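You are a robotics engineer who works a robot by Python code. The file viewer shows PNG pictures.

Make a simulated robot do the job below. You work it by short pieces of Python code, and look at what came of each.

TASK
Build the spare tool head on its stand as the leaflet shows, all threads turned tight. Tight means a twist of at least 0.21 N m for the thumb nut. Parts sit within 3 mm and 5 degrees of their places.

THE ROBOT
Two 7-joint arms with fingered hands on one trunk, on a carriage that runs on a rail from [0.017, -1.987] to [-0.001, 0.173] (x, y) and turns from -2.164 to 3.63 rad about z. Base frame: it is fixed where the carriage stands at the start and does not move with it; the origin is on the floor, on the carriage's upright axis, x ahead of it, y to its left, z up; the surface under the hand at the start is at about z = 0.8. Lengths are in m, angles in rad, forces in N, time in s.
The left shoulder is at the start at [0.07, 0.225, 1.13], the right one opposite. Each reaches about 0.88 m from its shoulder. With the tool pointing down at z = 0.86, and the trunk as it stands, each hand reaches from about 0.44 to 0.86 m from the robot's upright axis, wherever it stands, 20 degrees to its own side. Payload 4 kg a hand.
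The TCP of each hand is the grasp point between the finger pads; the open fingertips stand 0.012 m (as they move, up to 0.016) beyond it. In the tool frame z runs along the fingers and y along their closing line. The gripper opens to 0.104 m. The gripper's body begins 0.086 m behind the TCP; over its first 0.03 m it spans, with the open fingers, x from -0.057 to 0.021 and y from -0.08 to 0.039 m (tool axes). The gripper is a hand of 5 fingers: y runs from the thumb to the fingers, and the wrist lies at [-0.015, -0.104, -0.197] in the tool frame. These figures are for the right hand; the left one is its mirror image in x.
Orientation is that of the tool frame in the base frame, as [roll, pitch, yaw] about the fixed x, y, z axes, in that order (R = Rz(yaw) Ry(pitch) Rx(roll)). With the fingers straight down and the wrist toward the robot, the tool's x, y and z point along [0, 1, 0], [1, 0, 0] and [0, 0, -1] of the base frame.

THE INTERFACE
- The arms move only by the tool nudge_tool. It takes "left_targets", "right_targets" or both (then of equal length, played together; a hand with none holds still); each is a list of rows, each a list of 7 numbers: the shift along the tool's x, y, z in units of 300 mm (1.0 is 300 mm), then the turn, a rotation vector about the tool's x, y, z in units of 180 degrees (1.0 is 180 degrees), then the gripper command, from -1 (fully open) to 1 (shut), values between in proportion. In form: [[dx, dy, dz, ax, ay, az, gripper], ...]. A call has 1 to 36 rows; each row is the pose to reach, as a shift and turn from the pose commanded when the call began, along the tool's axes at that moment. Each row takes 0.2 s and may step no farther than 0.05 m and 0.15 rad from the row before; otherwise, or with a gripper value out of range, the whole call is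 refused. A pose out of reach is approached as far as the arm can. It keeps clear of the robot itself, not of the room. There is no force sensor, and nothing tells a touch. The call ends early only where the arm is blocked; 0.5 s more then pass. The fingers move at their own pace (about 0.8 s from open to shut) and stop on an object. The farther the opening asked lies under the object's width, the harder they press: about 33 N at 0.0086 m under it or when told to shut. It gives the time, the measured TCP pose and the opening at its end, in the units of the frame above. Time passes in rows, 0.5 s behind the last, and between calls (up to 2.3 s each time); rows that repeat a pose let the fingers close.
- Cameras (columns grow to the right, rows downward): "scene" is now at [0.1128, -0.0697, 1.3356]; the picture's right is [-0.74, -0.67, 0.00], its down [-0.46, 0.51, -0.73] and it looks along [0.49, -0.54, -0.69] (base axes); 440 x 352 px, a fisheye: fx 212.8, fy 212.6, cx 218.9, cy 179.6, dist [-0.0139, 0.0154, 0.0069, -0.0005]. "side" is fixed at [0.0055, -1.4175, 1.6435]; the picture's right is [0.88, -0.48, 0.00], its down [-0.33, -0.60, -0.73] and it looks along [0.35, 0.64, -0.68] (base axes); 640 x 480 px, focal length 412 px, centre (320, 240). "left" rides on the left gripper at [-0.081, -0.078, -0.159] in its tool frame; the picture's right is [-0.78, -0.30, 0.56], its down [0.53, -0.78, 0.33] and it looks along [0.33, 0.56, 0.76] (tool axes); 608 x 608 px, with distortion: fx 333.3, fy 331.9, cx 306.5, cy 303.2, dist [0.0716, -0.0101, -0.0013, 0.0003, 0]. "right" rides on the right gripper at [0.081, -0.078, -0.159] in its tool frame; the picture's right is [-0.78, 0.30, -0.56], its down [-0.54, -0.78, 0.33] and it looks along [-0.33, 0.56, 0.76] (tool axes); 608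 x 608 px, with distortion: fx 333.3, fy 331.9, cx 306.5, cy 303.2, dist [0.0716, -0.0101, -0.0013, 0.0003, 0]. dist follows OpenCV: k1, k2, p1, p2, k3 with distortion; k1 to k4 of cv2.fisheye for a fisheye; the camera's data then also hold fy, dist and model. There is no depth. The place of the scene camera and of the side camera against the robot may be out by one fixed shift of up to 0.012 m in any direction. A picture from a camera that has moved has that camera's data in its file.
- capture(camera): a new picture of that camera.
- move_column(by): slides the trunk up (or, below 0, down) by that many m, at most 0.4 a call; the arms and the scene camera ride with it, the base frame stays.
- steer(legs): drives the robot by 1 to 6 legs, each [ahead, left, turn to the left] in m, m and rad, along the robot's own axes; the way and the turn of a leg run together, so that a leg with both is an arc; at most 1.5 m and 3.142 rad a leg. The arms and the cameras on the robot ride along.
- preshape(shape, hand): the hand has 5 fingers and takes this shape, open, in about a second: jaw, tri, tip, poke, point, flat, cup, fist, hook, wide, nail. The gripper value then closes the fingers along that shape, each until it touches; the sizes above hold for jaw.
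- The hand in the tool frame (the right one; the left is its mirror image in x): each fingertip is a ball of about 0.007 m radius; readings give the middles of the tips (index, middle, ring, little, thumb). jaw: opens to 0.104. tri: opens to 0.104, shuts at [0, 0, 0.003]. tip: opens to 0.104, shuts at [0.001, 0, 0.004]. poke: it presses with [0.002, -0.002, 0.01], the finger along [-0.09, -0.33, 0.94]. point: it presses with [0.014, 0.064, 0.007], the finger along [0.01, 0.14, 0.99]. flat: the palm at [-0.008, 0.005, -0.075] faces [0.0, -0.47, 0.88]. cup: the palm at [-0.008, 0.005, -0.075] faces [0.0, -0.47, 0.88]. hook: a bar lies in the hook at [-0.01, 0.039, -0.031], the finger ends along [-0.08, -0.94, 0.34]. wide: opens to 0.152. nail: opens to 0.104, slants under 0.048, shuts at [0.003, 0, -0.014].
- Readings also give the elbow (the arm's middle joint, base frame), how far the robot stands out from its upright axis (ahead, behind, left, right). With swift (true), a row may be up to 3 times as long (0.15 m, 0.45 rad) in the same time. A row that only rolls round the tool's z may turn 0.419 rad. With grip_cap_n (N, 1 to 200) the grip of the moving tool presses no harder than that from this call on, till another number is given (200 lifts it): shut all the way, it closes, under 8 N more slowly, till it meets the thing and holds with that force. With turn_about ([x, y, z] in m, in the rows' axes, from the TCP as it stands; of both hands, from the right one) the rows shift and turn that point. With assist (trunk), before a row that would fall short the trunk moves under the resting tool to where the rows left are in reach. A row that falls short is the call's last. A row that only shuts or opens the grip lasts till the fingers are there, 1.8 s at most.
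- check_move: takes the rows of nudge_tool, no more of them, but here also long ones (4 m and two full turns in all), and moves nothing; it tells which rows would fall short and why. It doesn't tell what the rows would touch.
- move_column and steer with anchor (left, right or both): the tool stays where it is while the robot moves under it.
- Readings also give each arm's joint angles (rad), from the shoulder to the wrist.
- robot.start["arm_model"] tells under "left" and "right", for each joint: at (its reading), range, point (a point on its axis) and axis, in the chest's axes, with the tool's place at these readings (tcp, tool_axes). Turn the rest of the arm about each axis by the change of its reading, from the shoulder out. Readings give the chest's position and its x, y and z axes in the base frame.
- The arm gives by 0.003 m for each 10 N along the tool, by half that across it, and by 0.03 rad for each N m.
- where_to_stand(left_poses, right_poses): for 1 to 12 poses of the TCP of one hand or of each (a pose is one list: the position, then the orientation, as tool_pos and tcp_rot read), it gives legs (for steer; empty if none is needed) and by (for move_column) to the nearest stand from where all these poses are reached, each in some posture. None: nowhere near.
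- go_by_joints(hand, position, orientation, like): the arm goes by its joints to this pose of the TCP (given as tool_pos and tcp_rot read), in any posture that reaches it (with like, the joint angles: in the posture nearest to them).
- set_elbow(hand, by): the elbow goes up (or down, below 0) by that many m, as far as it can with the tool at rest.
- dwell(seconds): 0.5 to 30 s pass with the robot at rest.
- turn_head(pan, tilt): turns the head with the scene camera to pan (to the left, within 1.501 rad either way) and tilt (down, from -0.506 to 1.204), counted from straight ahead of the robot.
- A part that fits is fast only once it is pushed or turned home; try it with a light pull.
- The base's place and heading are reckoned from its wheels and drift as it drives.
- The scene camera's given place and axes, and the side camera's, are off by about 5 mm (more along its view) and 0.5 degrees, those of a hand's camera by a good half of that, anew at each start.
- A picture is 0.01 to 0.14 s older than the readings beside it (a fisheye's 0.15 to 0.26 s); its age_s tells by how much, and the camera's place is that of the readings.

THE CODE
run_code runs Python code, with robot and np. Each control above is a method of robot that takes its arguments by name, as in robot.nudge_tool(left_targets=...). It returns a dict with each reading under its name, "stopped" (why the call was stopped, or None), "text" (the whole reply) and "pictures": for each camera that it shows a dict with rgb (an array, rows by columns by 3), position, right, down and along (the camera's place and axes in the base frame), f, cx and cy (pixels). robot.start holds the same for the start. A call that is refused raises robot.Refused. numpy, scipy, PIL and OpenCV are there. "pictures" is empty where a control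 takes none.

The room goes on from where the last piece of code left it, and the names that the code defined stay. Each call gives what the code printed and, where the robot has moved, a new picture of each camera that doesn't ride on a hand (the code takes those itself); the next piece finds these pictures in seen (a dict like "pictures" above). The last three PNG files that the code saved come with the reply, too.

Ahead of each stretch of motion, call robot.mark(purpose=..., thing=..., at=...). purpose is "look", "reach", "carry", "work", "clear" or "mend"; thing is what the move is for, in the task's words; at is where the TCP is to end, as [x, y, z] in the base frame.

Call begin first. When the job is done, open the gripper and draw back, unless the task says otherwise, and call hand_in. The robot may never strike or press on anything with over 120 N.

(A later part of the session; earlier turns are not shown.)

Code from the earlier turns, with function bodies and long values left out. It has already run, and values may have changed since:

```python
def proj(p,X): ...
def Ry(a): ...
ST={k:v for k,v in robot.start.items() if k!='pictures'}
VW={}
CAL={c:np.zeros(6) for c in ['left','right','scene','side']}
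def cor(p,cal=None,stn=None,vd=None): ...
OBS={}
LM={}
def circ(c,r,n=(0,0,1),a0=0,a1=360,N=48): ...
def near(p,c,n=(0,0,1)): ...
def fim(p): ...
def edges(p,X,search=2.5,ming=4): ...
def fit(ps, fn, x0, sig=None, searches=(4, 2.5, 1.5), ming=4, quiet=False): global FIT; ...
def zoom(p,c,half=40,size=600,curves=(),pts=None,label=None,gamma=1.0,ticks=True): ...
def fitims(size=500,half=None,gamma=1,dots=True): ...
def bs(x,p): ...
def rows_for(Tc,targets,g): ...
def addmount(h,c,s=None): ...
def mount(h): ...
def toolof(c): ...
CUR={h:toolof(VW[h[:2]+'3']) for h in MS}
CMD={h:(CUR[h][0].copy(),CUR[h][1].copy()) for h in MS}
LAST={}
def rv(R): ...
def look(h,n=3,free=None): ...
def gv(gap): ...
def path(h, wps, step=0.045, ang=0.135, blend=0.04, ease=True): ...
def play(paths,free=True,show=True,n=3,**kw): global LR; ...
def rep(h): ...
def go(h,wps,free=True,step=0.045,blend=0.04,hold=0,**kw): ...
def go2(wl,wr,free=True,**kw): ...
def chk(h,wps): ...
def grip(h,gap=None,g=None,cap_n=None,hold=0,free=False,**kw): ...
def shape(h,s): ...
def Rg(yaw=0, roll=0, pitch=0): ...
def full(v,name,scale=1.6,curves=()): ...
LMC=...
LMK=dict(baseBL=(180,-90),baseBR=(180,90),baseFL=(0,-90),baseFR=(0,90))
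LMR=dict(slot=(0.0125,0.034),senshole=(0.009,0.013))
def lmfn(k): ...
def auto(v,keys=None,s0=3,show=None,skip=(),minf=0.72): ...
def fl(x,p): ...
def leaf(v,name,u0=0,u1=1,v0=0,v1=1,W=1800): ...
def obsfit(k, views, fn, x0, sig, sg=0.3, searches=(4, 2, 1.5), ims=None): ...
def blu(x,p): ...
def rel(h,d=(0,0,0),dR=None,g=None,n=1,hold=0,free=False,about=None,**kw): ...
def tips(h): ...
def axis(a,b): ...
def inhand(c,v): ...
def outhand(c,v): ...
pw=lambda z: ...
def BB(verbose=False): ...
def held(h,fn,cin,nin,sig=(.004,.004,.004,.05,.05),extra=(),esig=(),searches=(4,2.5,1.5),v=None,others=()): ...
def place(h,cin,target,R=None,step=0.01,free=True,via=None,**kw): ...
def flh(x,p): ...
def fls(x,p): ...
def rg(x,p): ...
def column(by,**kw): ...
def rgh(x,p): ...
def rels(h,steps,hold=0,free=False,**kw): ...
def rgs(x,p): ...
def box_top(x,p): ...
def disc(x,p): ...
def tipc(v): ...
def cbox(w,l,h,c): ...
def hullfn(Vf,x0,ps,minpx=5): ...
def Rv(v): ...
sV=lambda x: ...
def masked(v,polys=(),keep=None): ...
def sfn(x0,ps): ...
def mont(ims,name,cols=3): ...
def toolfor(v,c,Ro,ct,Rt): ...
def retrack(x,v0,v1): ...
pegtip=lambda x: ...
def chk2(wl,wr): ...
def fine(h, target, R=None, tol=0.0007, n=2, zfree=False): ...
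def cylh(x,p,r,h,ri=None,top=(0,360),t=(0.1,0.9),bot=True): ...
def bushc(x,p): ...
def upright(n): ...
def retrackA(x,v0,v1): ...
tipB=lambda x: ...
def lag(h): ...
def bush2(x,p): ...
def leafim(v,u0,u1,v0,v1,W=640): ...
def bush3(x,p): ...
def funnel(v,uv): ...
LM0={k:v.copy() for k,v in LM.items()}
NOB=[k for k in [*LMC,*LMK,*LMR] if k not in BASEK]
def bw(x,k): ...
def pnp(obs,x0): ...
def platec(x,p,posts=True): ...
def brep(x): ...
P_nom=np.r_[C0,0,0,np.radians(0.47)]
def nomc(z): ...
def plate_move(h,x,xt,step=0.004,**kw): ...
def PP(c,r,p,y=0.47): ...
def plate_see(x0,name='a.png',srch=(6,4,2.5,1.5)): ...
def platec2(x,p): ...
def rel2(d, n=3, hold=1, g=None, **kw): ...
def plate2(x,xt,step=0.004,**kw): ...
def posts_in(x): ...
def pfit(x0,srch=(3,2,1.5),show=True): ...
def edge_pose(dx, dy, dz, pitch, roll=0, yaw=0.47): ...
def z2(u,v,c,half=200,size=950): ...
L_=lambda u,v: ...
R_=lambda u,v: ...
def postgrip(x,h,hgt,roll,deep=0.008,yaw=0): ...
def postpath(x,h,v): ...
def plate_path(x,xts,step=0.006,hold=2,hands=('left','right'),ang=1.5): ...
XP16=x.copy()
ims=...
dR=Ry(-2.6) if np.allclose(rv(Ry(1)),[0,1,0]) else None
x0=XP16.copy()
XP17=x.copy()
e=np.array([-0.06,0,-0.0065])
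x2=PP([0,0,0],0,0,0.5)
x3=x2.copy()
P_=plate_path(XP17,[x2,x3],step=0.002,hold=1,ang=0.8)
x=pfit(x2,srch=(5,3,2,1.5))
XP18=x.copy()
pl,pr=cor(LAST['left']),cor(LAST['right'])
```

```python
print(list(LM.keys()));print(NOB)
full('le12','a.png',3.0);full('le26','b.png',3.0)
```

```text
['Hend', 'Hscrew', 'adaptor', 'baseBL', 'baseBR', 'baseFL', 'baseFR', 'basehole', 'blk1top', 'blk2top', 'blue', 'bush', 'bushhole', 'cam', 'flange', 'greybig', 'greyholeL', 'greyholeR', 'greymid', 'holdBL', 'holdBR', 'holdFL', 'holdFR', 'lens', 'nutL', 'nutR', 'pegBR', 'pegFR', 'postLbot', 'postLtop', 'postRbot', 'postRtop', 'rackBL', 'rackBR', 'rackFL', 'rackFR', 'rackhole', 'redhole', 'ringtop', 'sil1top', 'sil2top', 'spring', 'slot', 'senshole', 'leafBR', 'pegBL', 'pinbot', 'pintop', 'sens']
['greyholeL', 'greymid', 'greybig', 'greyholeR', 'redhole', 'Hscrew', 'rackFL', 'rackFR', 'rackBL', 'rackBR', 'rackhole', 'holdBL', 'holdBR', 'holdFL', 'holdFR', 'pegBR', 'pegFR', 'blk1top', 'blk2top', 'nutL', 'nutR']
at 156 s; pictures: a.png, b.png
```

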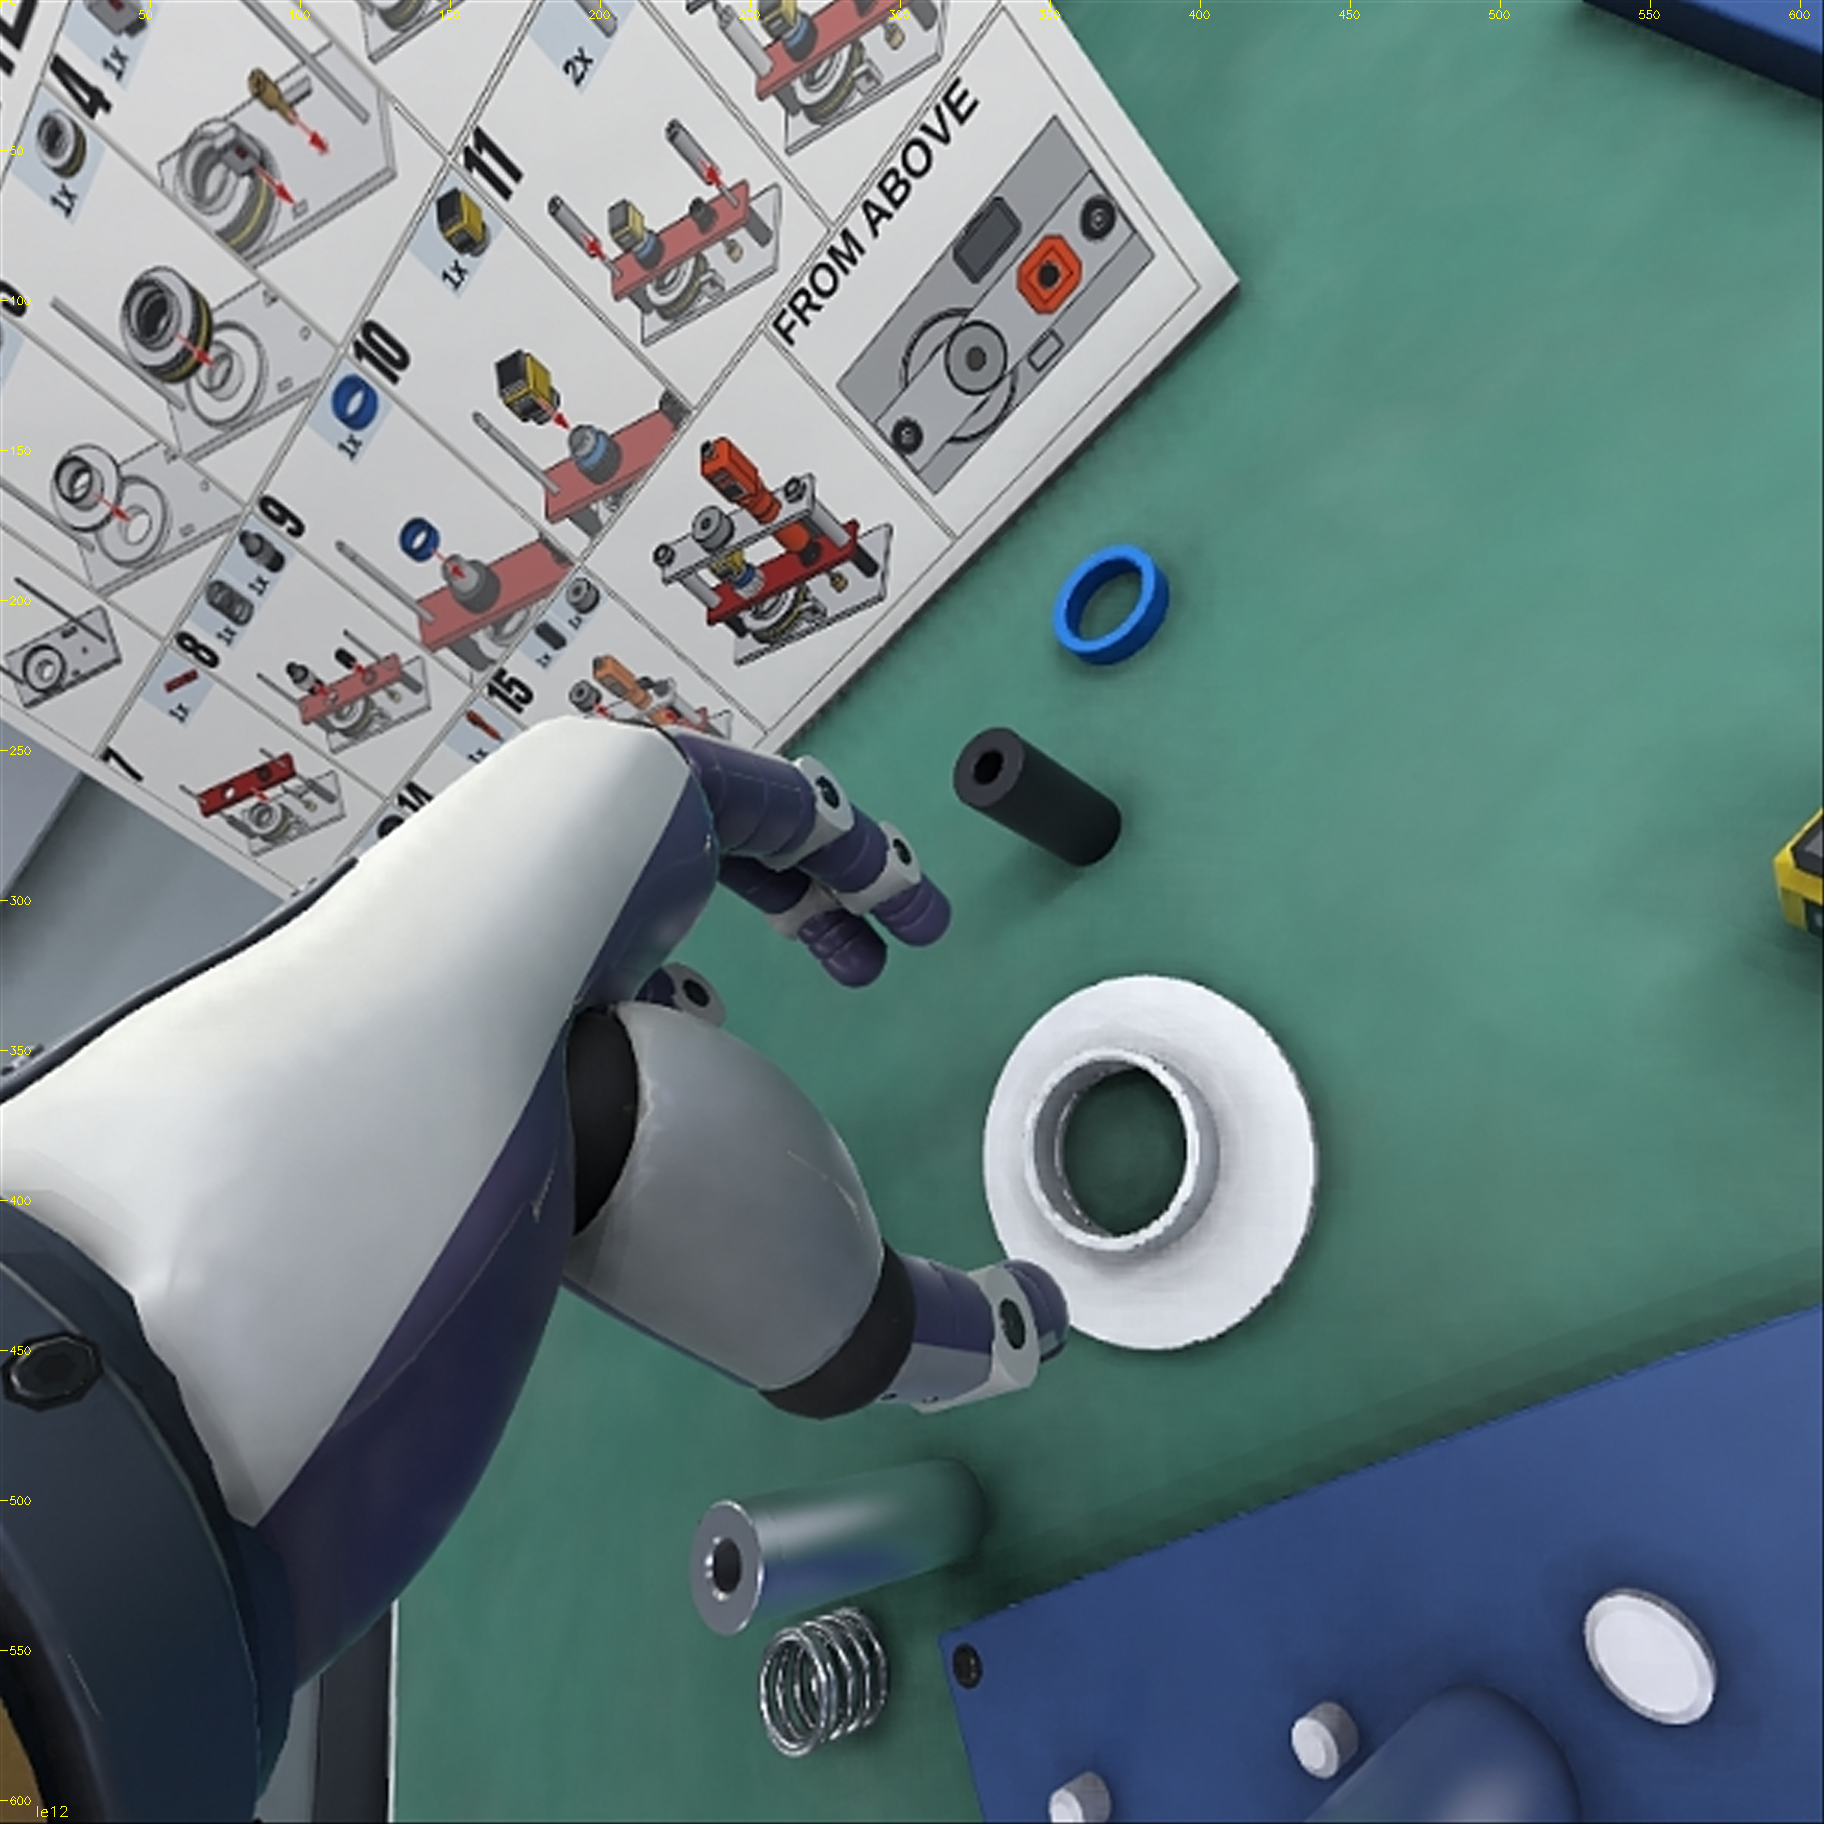

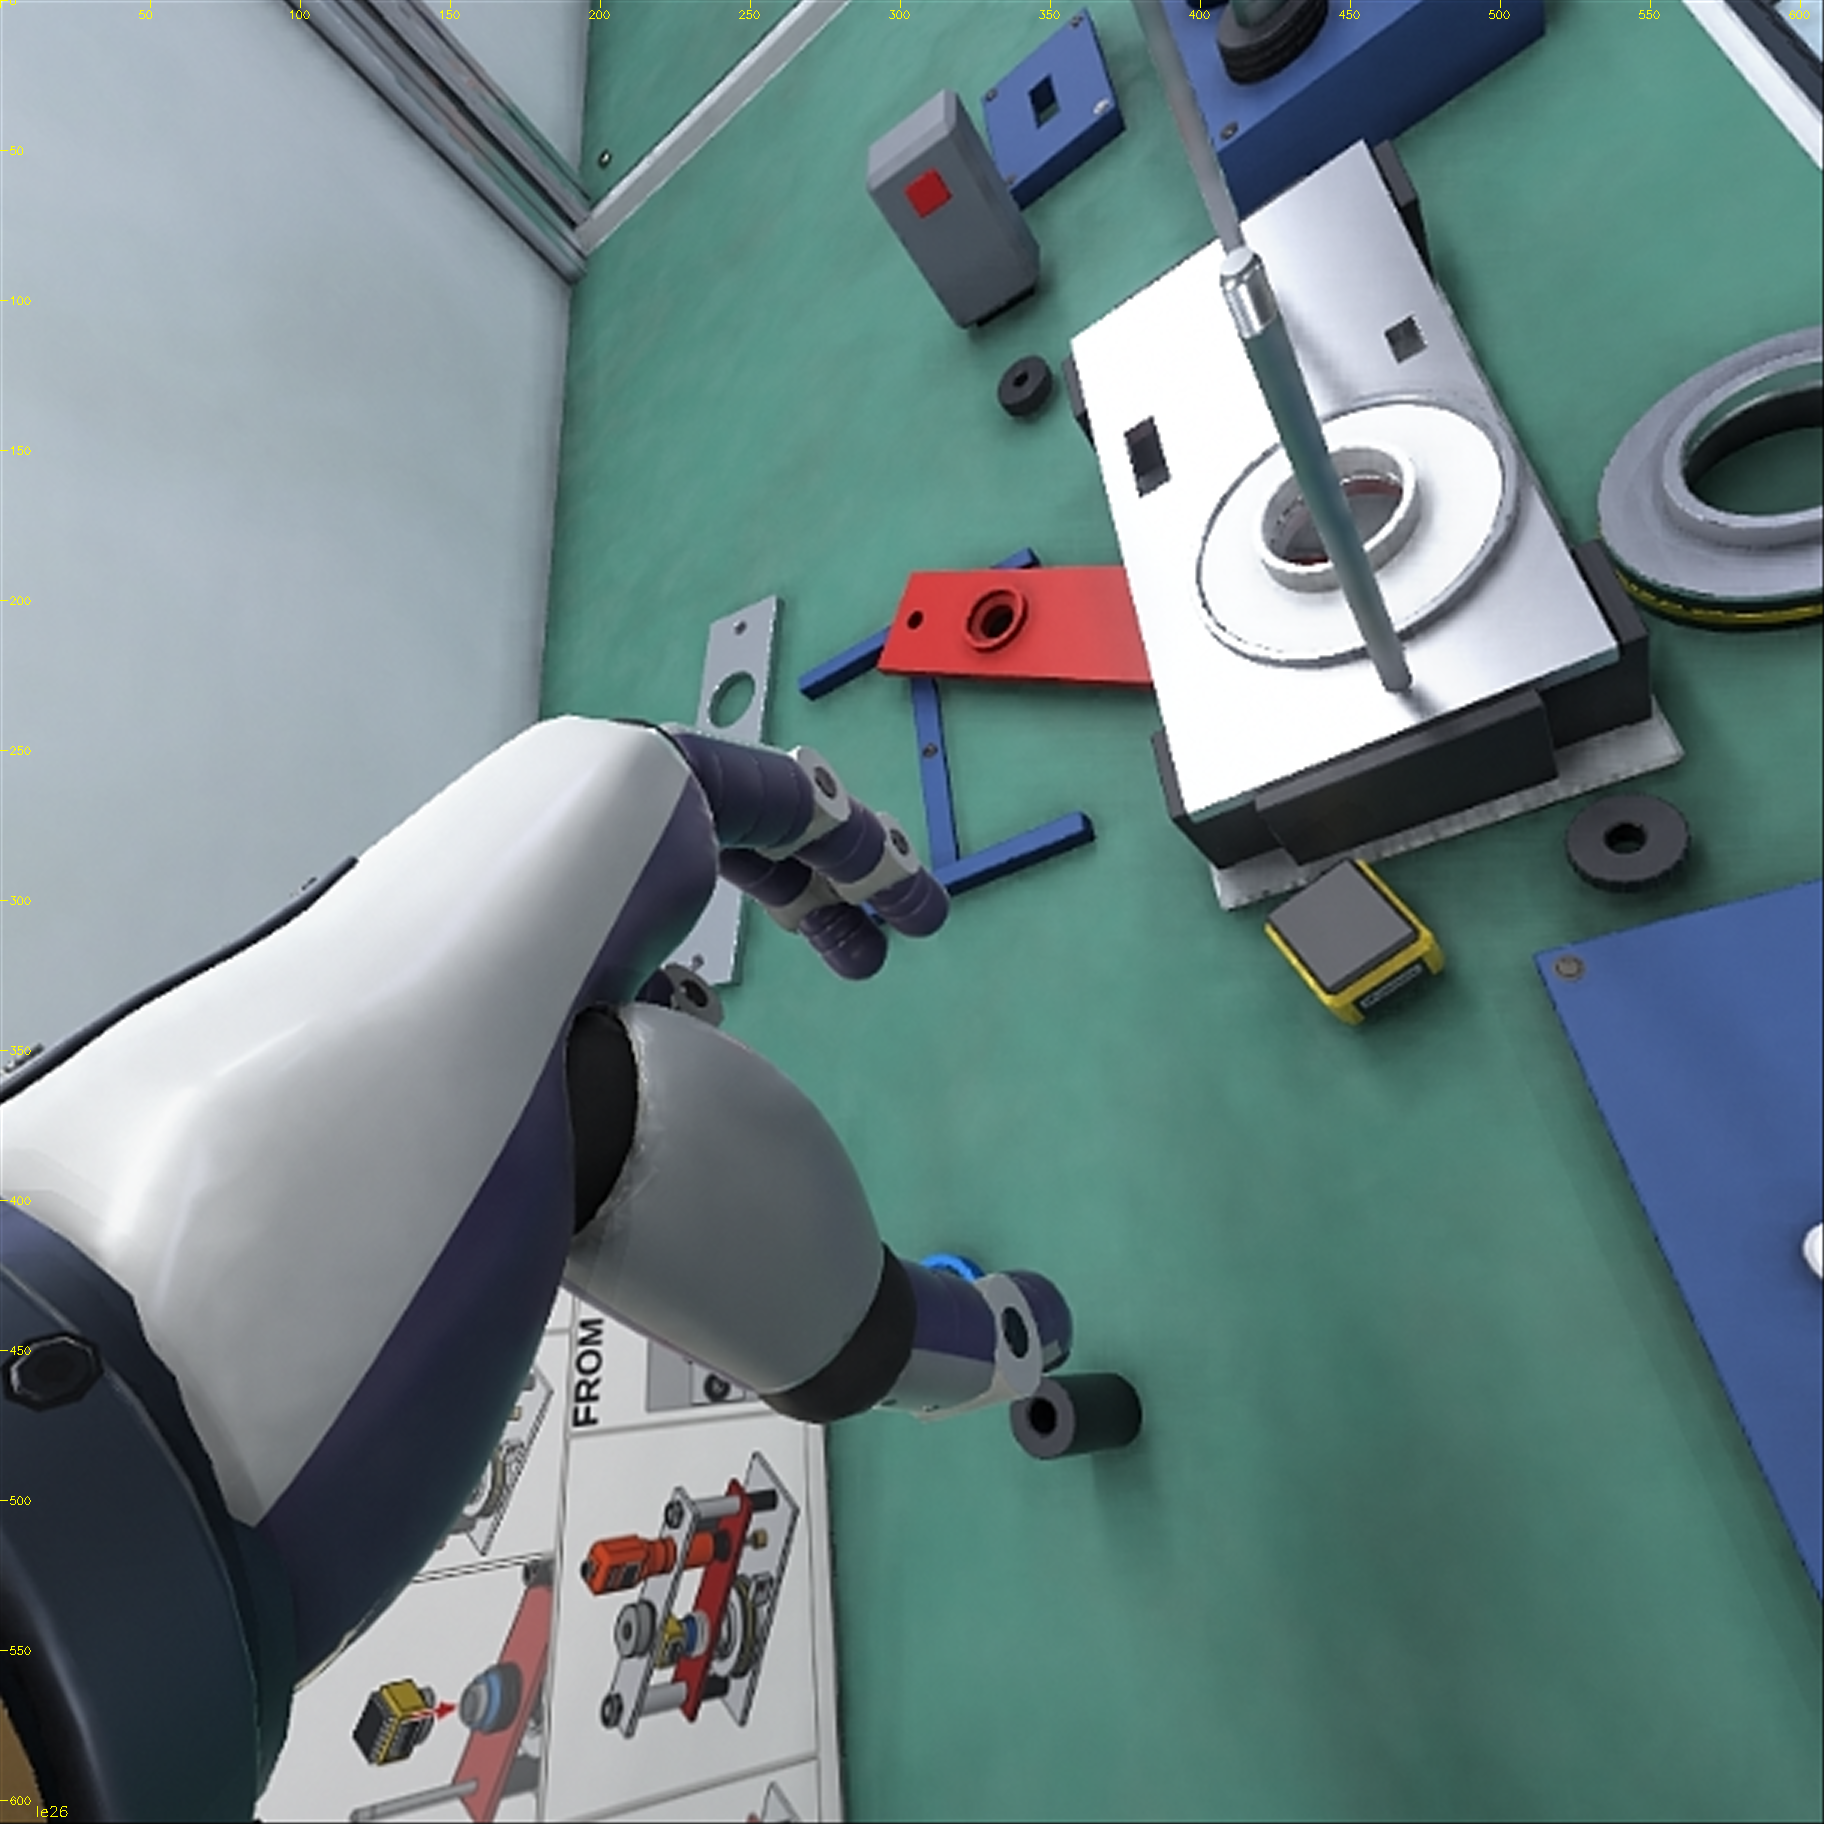

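```python
robot.mark(purpose='clear',thing='base plate',at=[float(v) for v in CUR['right'][0]])
play({h:[(CMD[h][0],CMD[h][1],gv(0.045))] for h in('left','right')},free=True)
print(ST['left_fingertips'],ST['right_fingertips'])
x=pfit(XP18,srch=(4,2,1.5));brep(x);posts_in(x);XP19=x.copy()
ims=[]
for v in VW:
    p=cor(v)
    if p['cam'] in('left','right'):
        u=proj(p,LM['pintop']);u2=proj(p,LM['pinbot'])
        if np.isfinite(u).all() and np.isfinite(u2).all() and min(u.min(),u2.min())>5 and max(u.max(),u2.max())<603: ims.append((np.linalg.norm(p['position']-LM['pintop']),v))
print(sorted(ims)[:20],LM['pintop'],LM['pinbot'])
mont([zoom(cor(v),(LM['pintop']+LM['pinbot'])/2,50,480) for d,v in sorted(ims)[:12]],'b.png',4)
mont([leafim('le0',0.6,1,0.05,0.45,950),leafim('le1',0.6,1,0.05,0.45,950)],'c.png',2)
```

```text
left le126 t 157.6 p [ 0.4358 -0.4988  0.9776] rot [-59.14   0.49  11.24] meas-cmd [-0.2  1.2  3.7] [ 0.25  0.09 -0.22] gap 0.0459 chest z 1.3157
right ri127 t 157.6 p [ 0.4302 -0.6968  0.9785] rot [54.77  0.09 14.41] meas-cmd [0.3 0.1 0.9] [ 0.04 -0.21 -0.14] gap 0.0455 chest z 1.3157
[[-0.0084, 0.0293, 0.0043], [0.0084, 0.0299, 0.003], [0.0249, -0.0064, -0.0558], [0.0361, -0.0075, -0.0615], [-0.0003, -0.0308, 0.003]] [[0.0095, 0.0292, 0.0041], [-0.0095, 0.029, 0.003], [-0.0251, -0.0069, -0.0546], [-0.0362, -0.0084, -0.0619], [-0.0005, -0.0316, 0.0024]]
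fit [ 0.4439 -0.5964  0.8578  0.0008 -0.0002  0.0079] sd [0.08 0.09 0.14 0.93 1.14 0.68] inl 232/368 med 0.16
centre-nom [-0.8  0.1 -2.7] rpy [ 0.05 -0.01  0.45]
centre [ 0.4439 -0.5964  0.8578] rpy [ 0.05 -0.01  0.45]
  baseFL [ 0.383  -0.4747  0.8579]
  baseFR [ 0.3849 -0.7191  0.8577]
  baseBL [ 0.503  -0.4737  0.8579]
  baseBR [ 0.5049 -0.7181  0.8577]
  postRbot [ 0.4348 -0.7027  0.8577]
  postRtop [ 0.4348 -0.7028  1.0122]
  postLtop [ 0.4331 -0.4904  1.0124]
left post at tips [20.4377 -0.8113  2.    ] top [-25.3517  -1.2798 -25.3143]
right post at tips [-14.8718   2.9648   2.    ] top [ 23.482    2.8715 -25.1251]
[(np.float64(0.15073466799522192), 'ri40'), (np.float64(0.15075149350266567), 'ri41'), (np.float64(0.16228688015679957), 'le61'), (np.float64(0.162497442443026), 'le60'), (np.float64(0.17778689929191577), 'ri39'), (np.float64(0.18841285024521537), 'le58'), (np.float64(0.18880692856106998), 'ri42'), (np.float64(0.20753508799473155), 'le62'), (np.float64(0.29835400015368774), 'ri27'), (np.float64(0.37646592425179576), 'ri56'), (np.float64(0.4407701757850842), 'ri1'), (np.float64(0.5201185575947804), 'ri2'), (np.float64(0.6057938705358271), 'ri0')] [ 0.3406 -0.8671  0.9036] [ 0.3413 -0.8682  0.8438]
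at 158 s; pictures: scene, side, a.png, b.png, c.png
```

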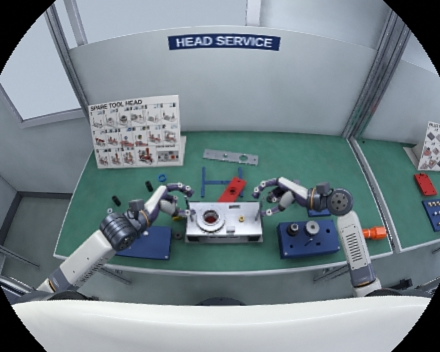

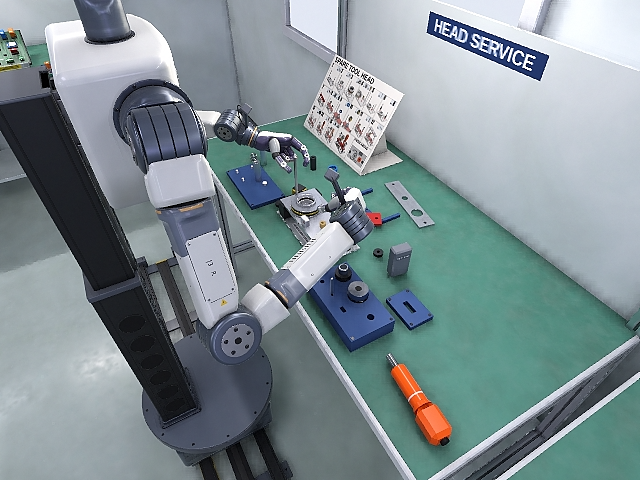

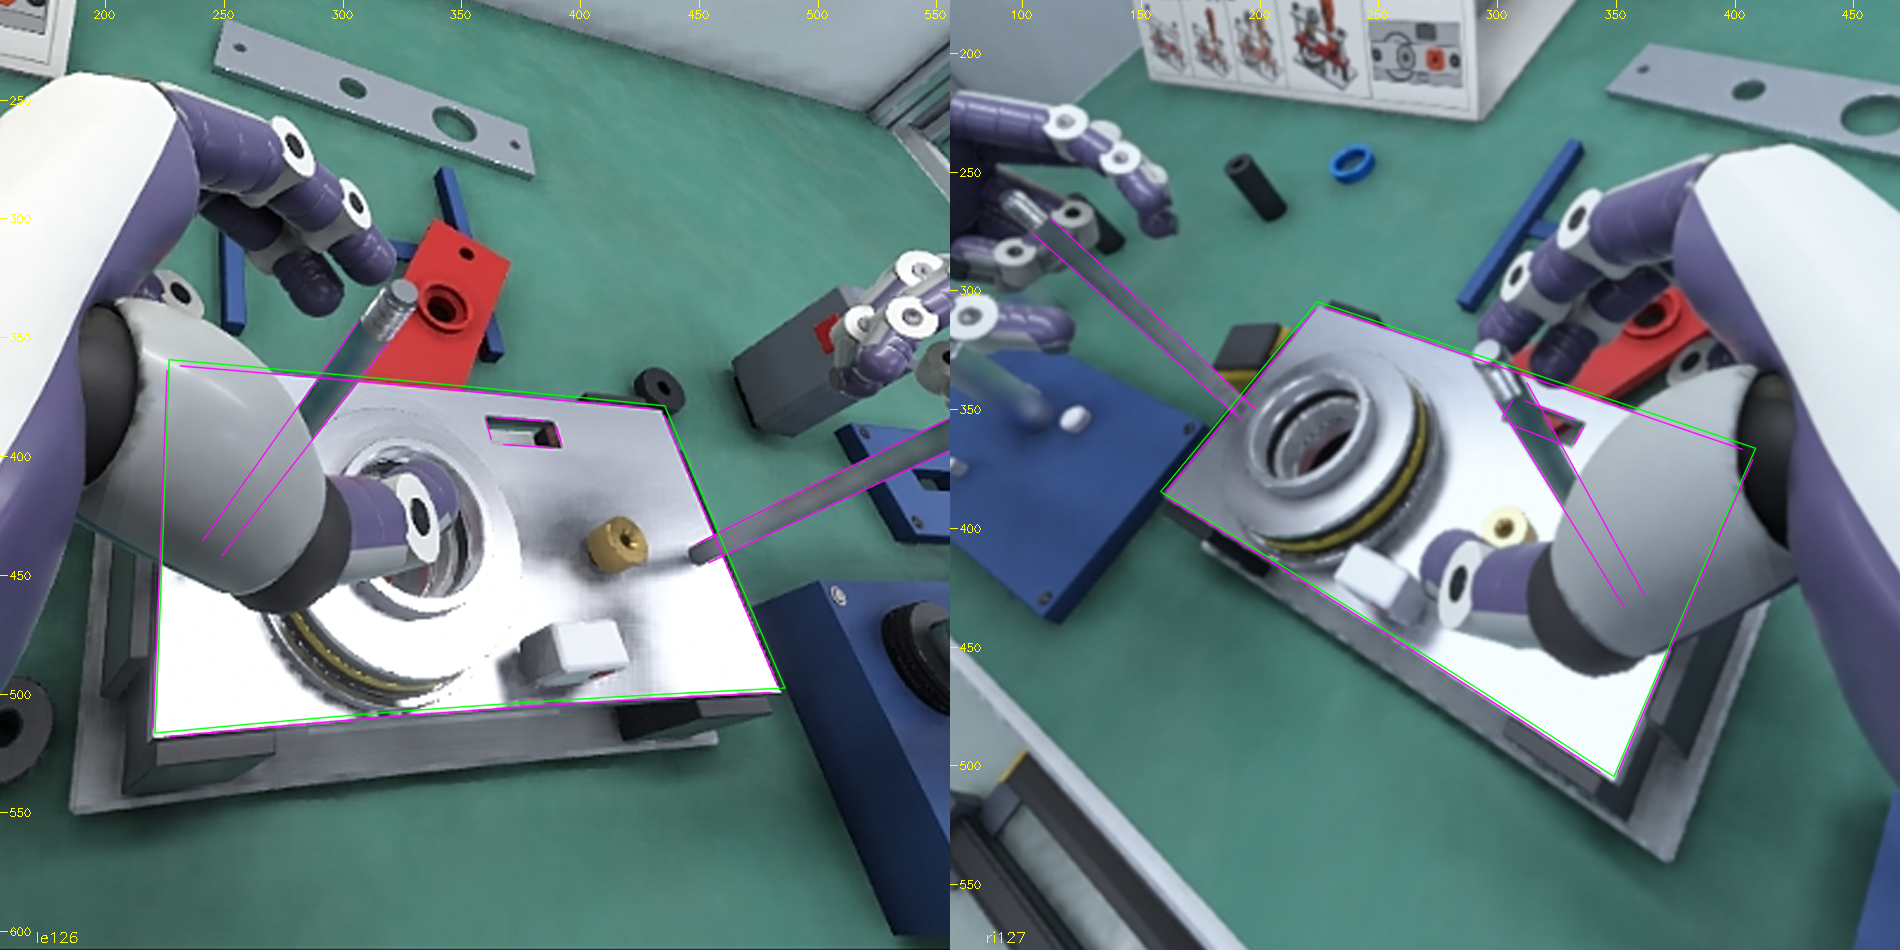

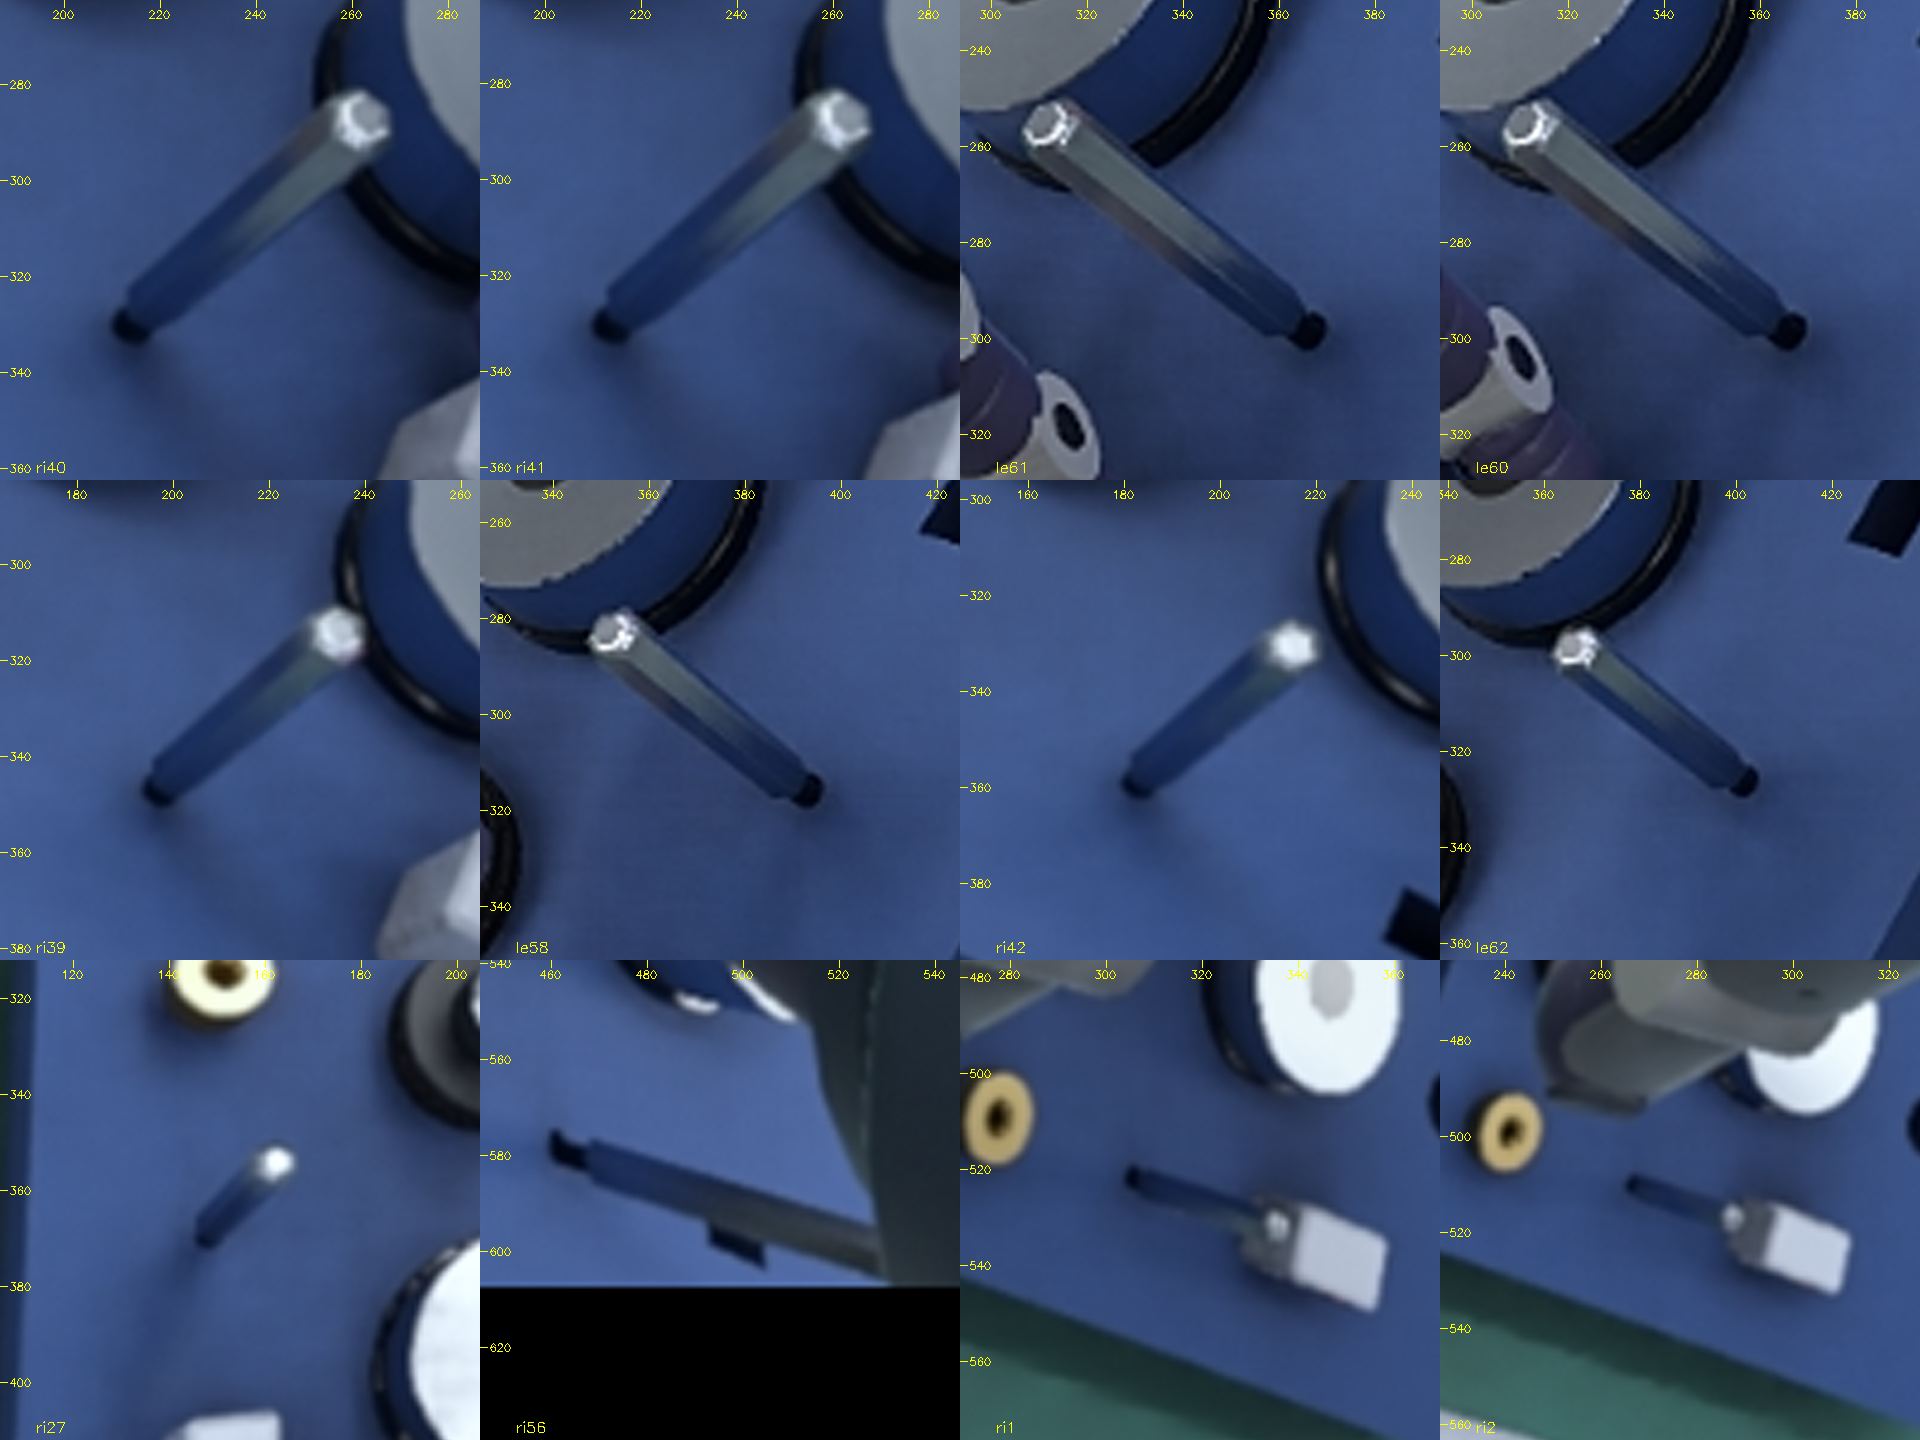

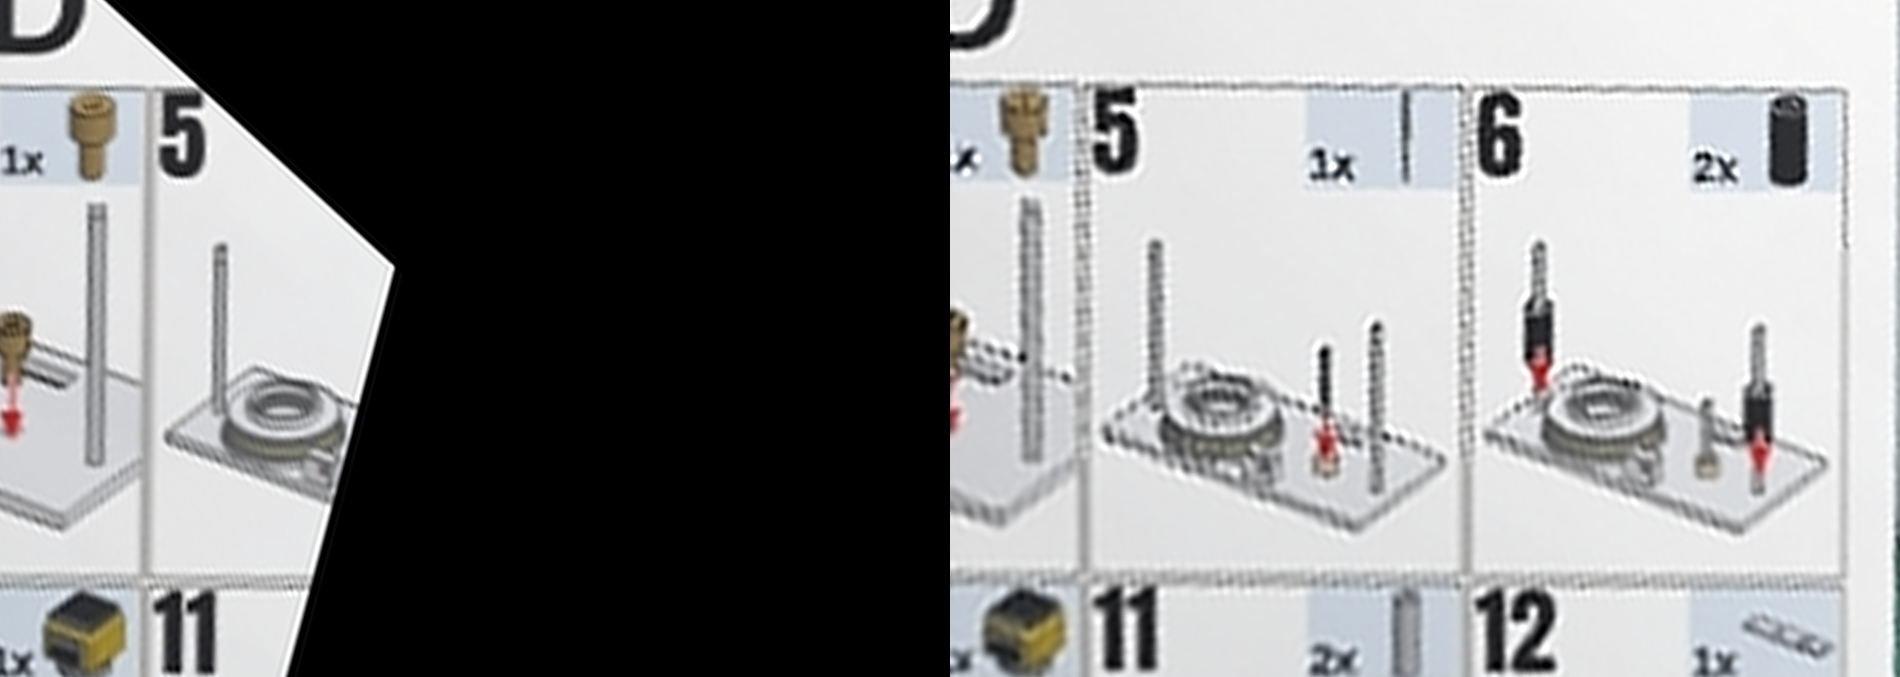

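```python
print({k:np.round(np.r_[v[:3]*1000,np.degrees(v[3:])],2) for k,v in CAL.items()})
print({k:np.round((LM[k]-LM0[k])*1000,1) for k in LM if k in LM0})
```

```text
{'left': array([ 0.21, -0.53, -0.04, -0.14,  0.13,  0.11]), 'right': array([-1.26, -0.25, -1.51, -0.2 ,  0.14,  0.2 ]), 'scene': array([-6.33,  3.57,  2.64,  0.3 , -0.44, -0.13]), 'side': array([ 2.27,  6.02,  4.55, -0.3 ,  0.12,  0.24])}
{'Hend': array([ 0.4,  0.1, -3.5]), 'Hscrew': array([ 0.4,  0.2, -3.5]), 'adaptor': array([-0.2,  0. , -3.4]), 'baseBL': array([ 0.3,  0.3, -3.4]), 'baseBR': array([ 0.1,  0.1, -3.5]), 'baseFL': array([ 0.2,  0.4, -3.5]), 'baseFR': array([-0.1,  0.2, -3.4]), 'basehole': array([ 0.2,  0.4, -3.4]), 'blk1top': array([ 0.5,  0.3, -3.1]), 'blk2top': array([ 0.6,  0.5, -3.4]), 'blue': array([ 0.4,  0.2, -3.3]), 'bush': array([-0.2,  0.2, -3.4]), 'bushhole': array([ 0.1,  0.3, -3.4]), 'cam': array([ 0.2,  0.4, -3.3]), 'flange': array([ 0.5,  0.5, -3.7]), 'greybig': array([ 0.6, -0. , -3.7]), 'greyholeL': array([ 0.2,  0. , -3.2]), 'greyholeR': array([ 0.6, -0.2, -3.7]), 'greymid': array([ 0.7,  0. , -3.6]), 'holdBL': array([-0.2, -0.3, -3.5]), 'holdBR': array([-0.2, -0.1, -3.1]), 'holdFL': array([-0.1,  0.1, -3.7]), 'holdFR': array([-0.2, -0.2, -3.5]), 'lens': array([-0.2,  0.1, -3.4]), 'nutL': array([ 0.4,  0.4, -3.2]), 'nutR': array([ 0.1, -0. , -3.6]), 'pegBR': array([ 0.4,  0.5, -3.5]), 'pegFR': array([ 0. ,  0.6, -3.4]), 'postLbot': array([ 0.2,  0.4, -3.4]), 'postLtop': array([ 0.2,  0.4, -3.3]), 'postRbot': array([-0. ,  0.2, -3.4]), 'postRtop': array([-0. ,  0.3, -3.2]), 'rackBL': array([-0.3,  0.1, -3.2]), 'rackBR': array([-0.3, -0.1, -3.4]), 'rackFL': array([-0.3,  0.2, -3.2]), 'rackFR': array([-0.4,  0. , -3.4]), 'rackhole': array([-0.3,  0. , -3.4]), 'redhole': array([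 0.4,  0.2, -3.6]), 'ringtop': array([ 0.1,  0.5, -3.4]), 'sil1top': array([ 0.3,  0.6, -3.1]), 'sil2top': array([ 0.4,  0.4, -3.2]), 'spring': array([ 0.6,  0.5, -3.2]), 'slot': array([ 0.1,  0.2, -3.4]), 'senshole': array([ 0. ,  0.4, -3.3]), 'leafBR': array([ 0.4,  0. , -3.2]), 'pegBL': array([ 0.4,  0.4, -3.2]), 'pinbot': array([-0.2,  0.1, -3.4]), 'pintop': array([-0.2,  0.1, -3.4]), 'sens': array([-0.3,  0.1, -3.4])}
at 158 s; pictures: none, as the robot has not moved
```

```python
def tipsw(v):
    tp,tR=toolof(v);return tp+VW[v]['tips'][[0,1,4]]@tR.T
def tipov(p,v): return [(circ(t,0.007,n=p['position']-t),1) for t in tipsw(v)]
ims=[]
for a,b in[('le126','le126'),('le126','ri127'),('ri127','ri127'),('ri127','le126'),('le108','ri109'),('ri111','le110')]:
    p=cor(a);T=tipsw(b);ims.append(zoom(p,T[[0,2]].mean(0),75 if a==b else 50,630,tipov(p,b),gamma=0.7))
mont(ims,'a.png')
```

```text
at 158 s; pictures: a.png
```

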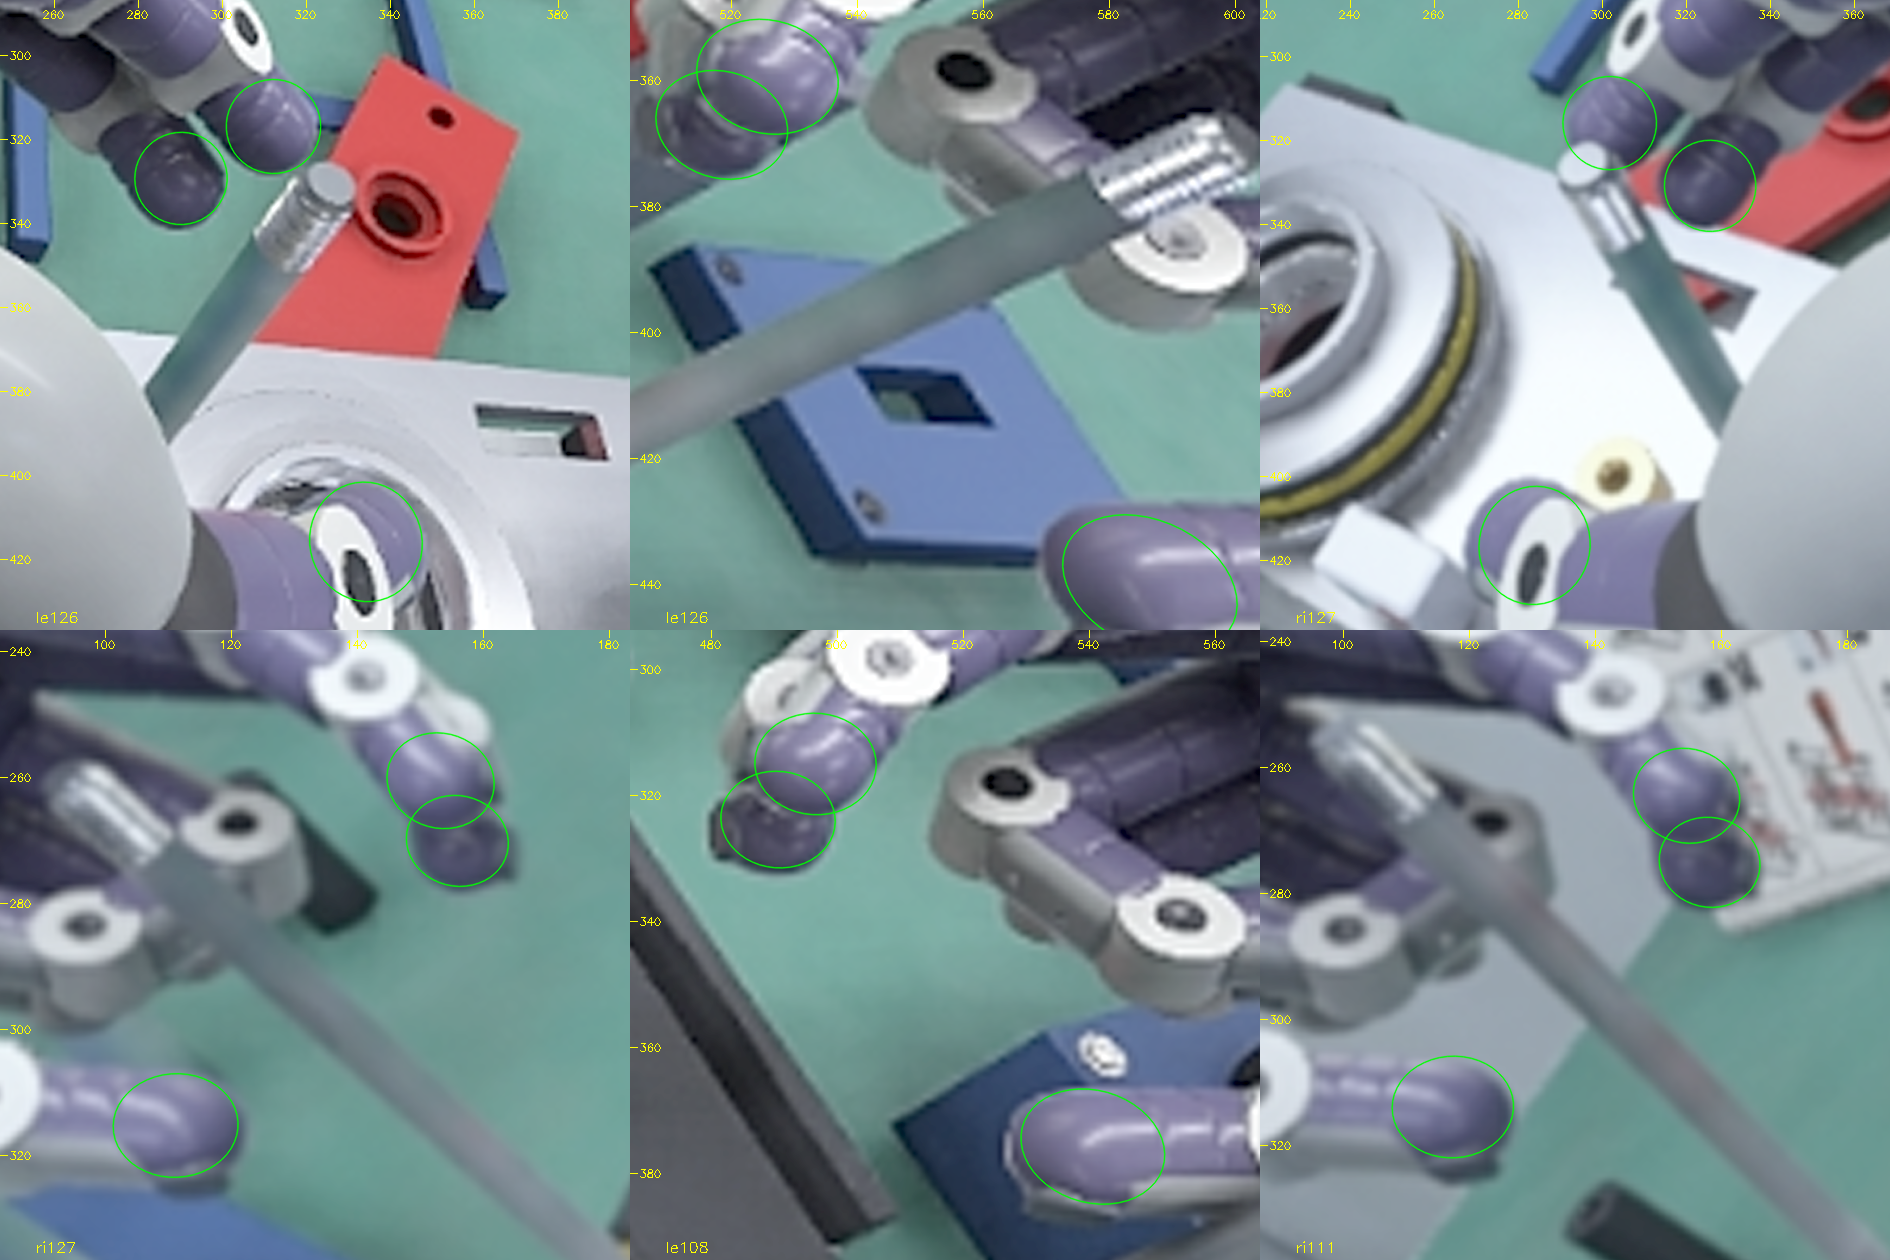

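```python
XB=XP19.copy();XB[3:5]=0
bk=['baseBL','baseBR','baseFL','baseFR','basehole','bushhole','postLbot','postLtop','postRbot','postRtop','slot','senshole']
for k in bk:
    for (v,kk) in list(OBS):
        if kk==k: OBS[(v,'o_'+k)]=OBS.pop((v,k))
    LM['o_'+k]=LM[k].copy();LM[k]=bw(XB,k)
print(LMC,LMK,LMR)
```

```text
{'greyholeL': 0.0045, 'greymid': 0.009, 'greybig': 0.0172, 'greyholeR': 0.0045, 'redhole': 0.0045, 'Hscrew': 0.0035, 'bushhole': 0.0045, 'postLtop': 0.004, 'postRtop': 0.004, 'rackFL': 0.0038, 'rackFR': 0.0038, 'rackBL': 0.0038, 'rackBR': 0.0038, 'rackhole': 0.0085, 'holdBL': 0.0035, 'holdBR': 0.0035, 'holdFL': 0.0035, 'holdFR': 0.0035, 'pegBR': 0.004, 'pegFR': 0.004, 'blk1top': 0.0048, 'blk2top': 0.0048, 'nutL': 0.0045, 'nutR': 0.0045} {'baseBL': (180, -90), 'baseBR': (180, 90), 'baseFL': (0, -90), 'baseFR': (0, 90)} {'senshole': (np.float64(0.009105383934615708), np.float64(0.0170101815977966)), 'slot': (np.float64(0.01269725201278678), np.float64(0.037067007167941354))}
at 158 s; pictures: none, as the robot has not moved
```

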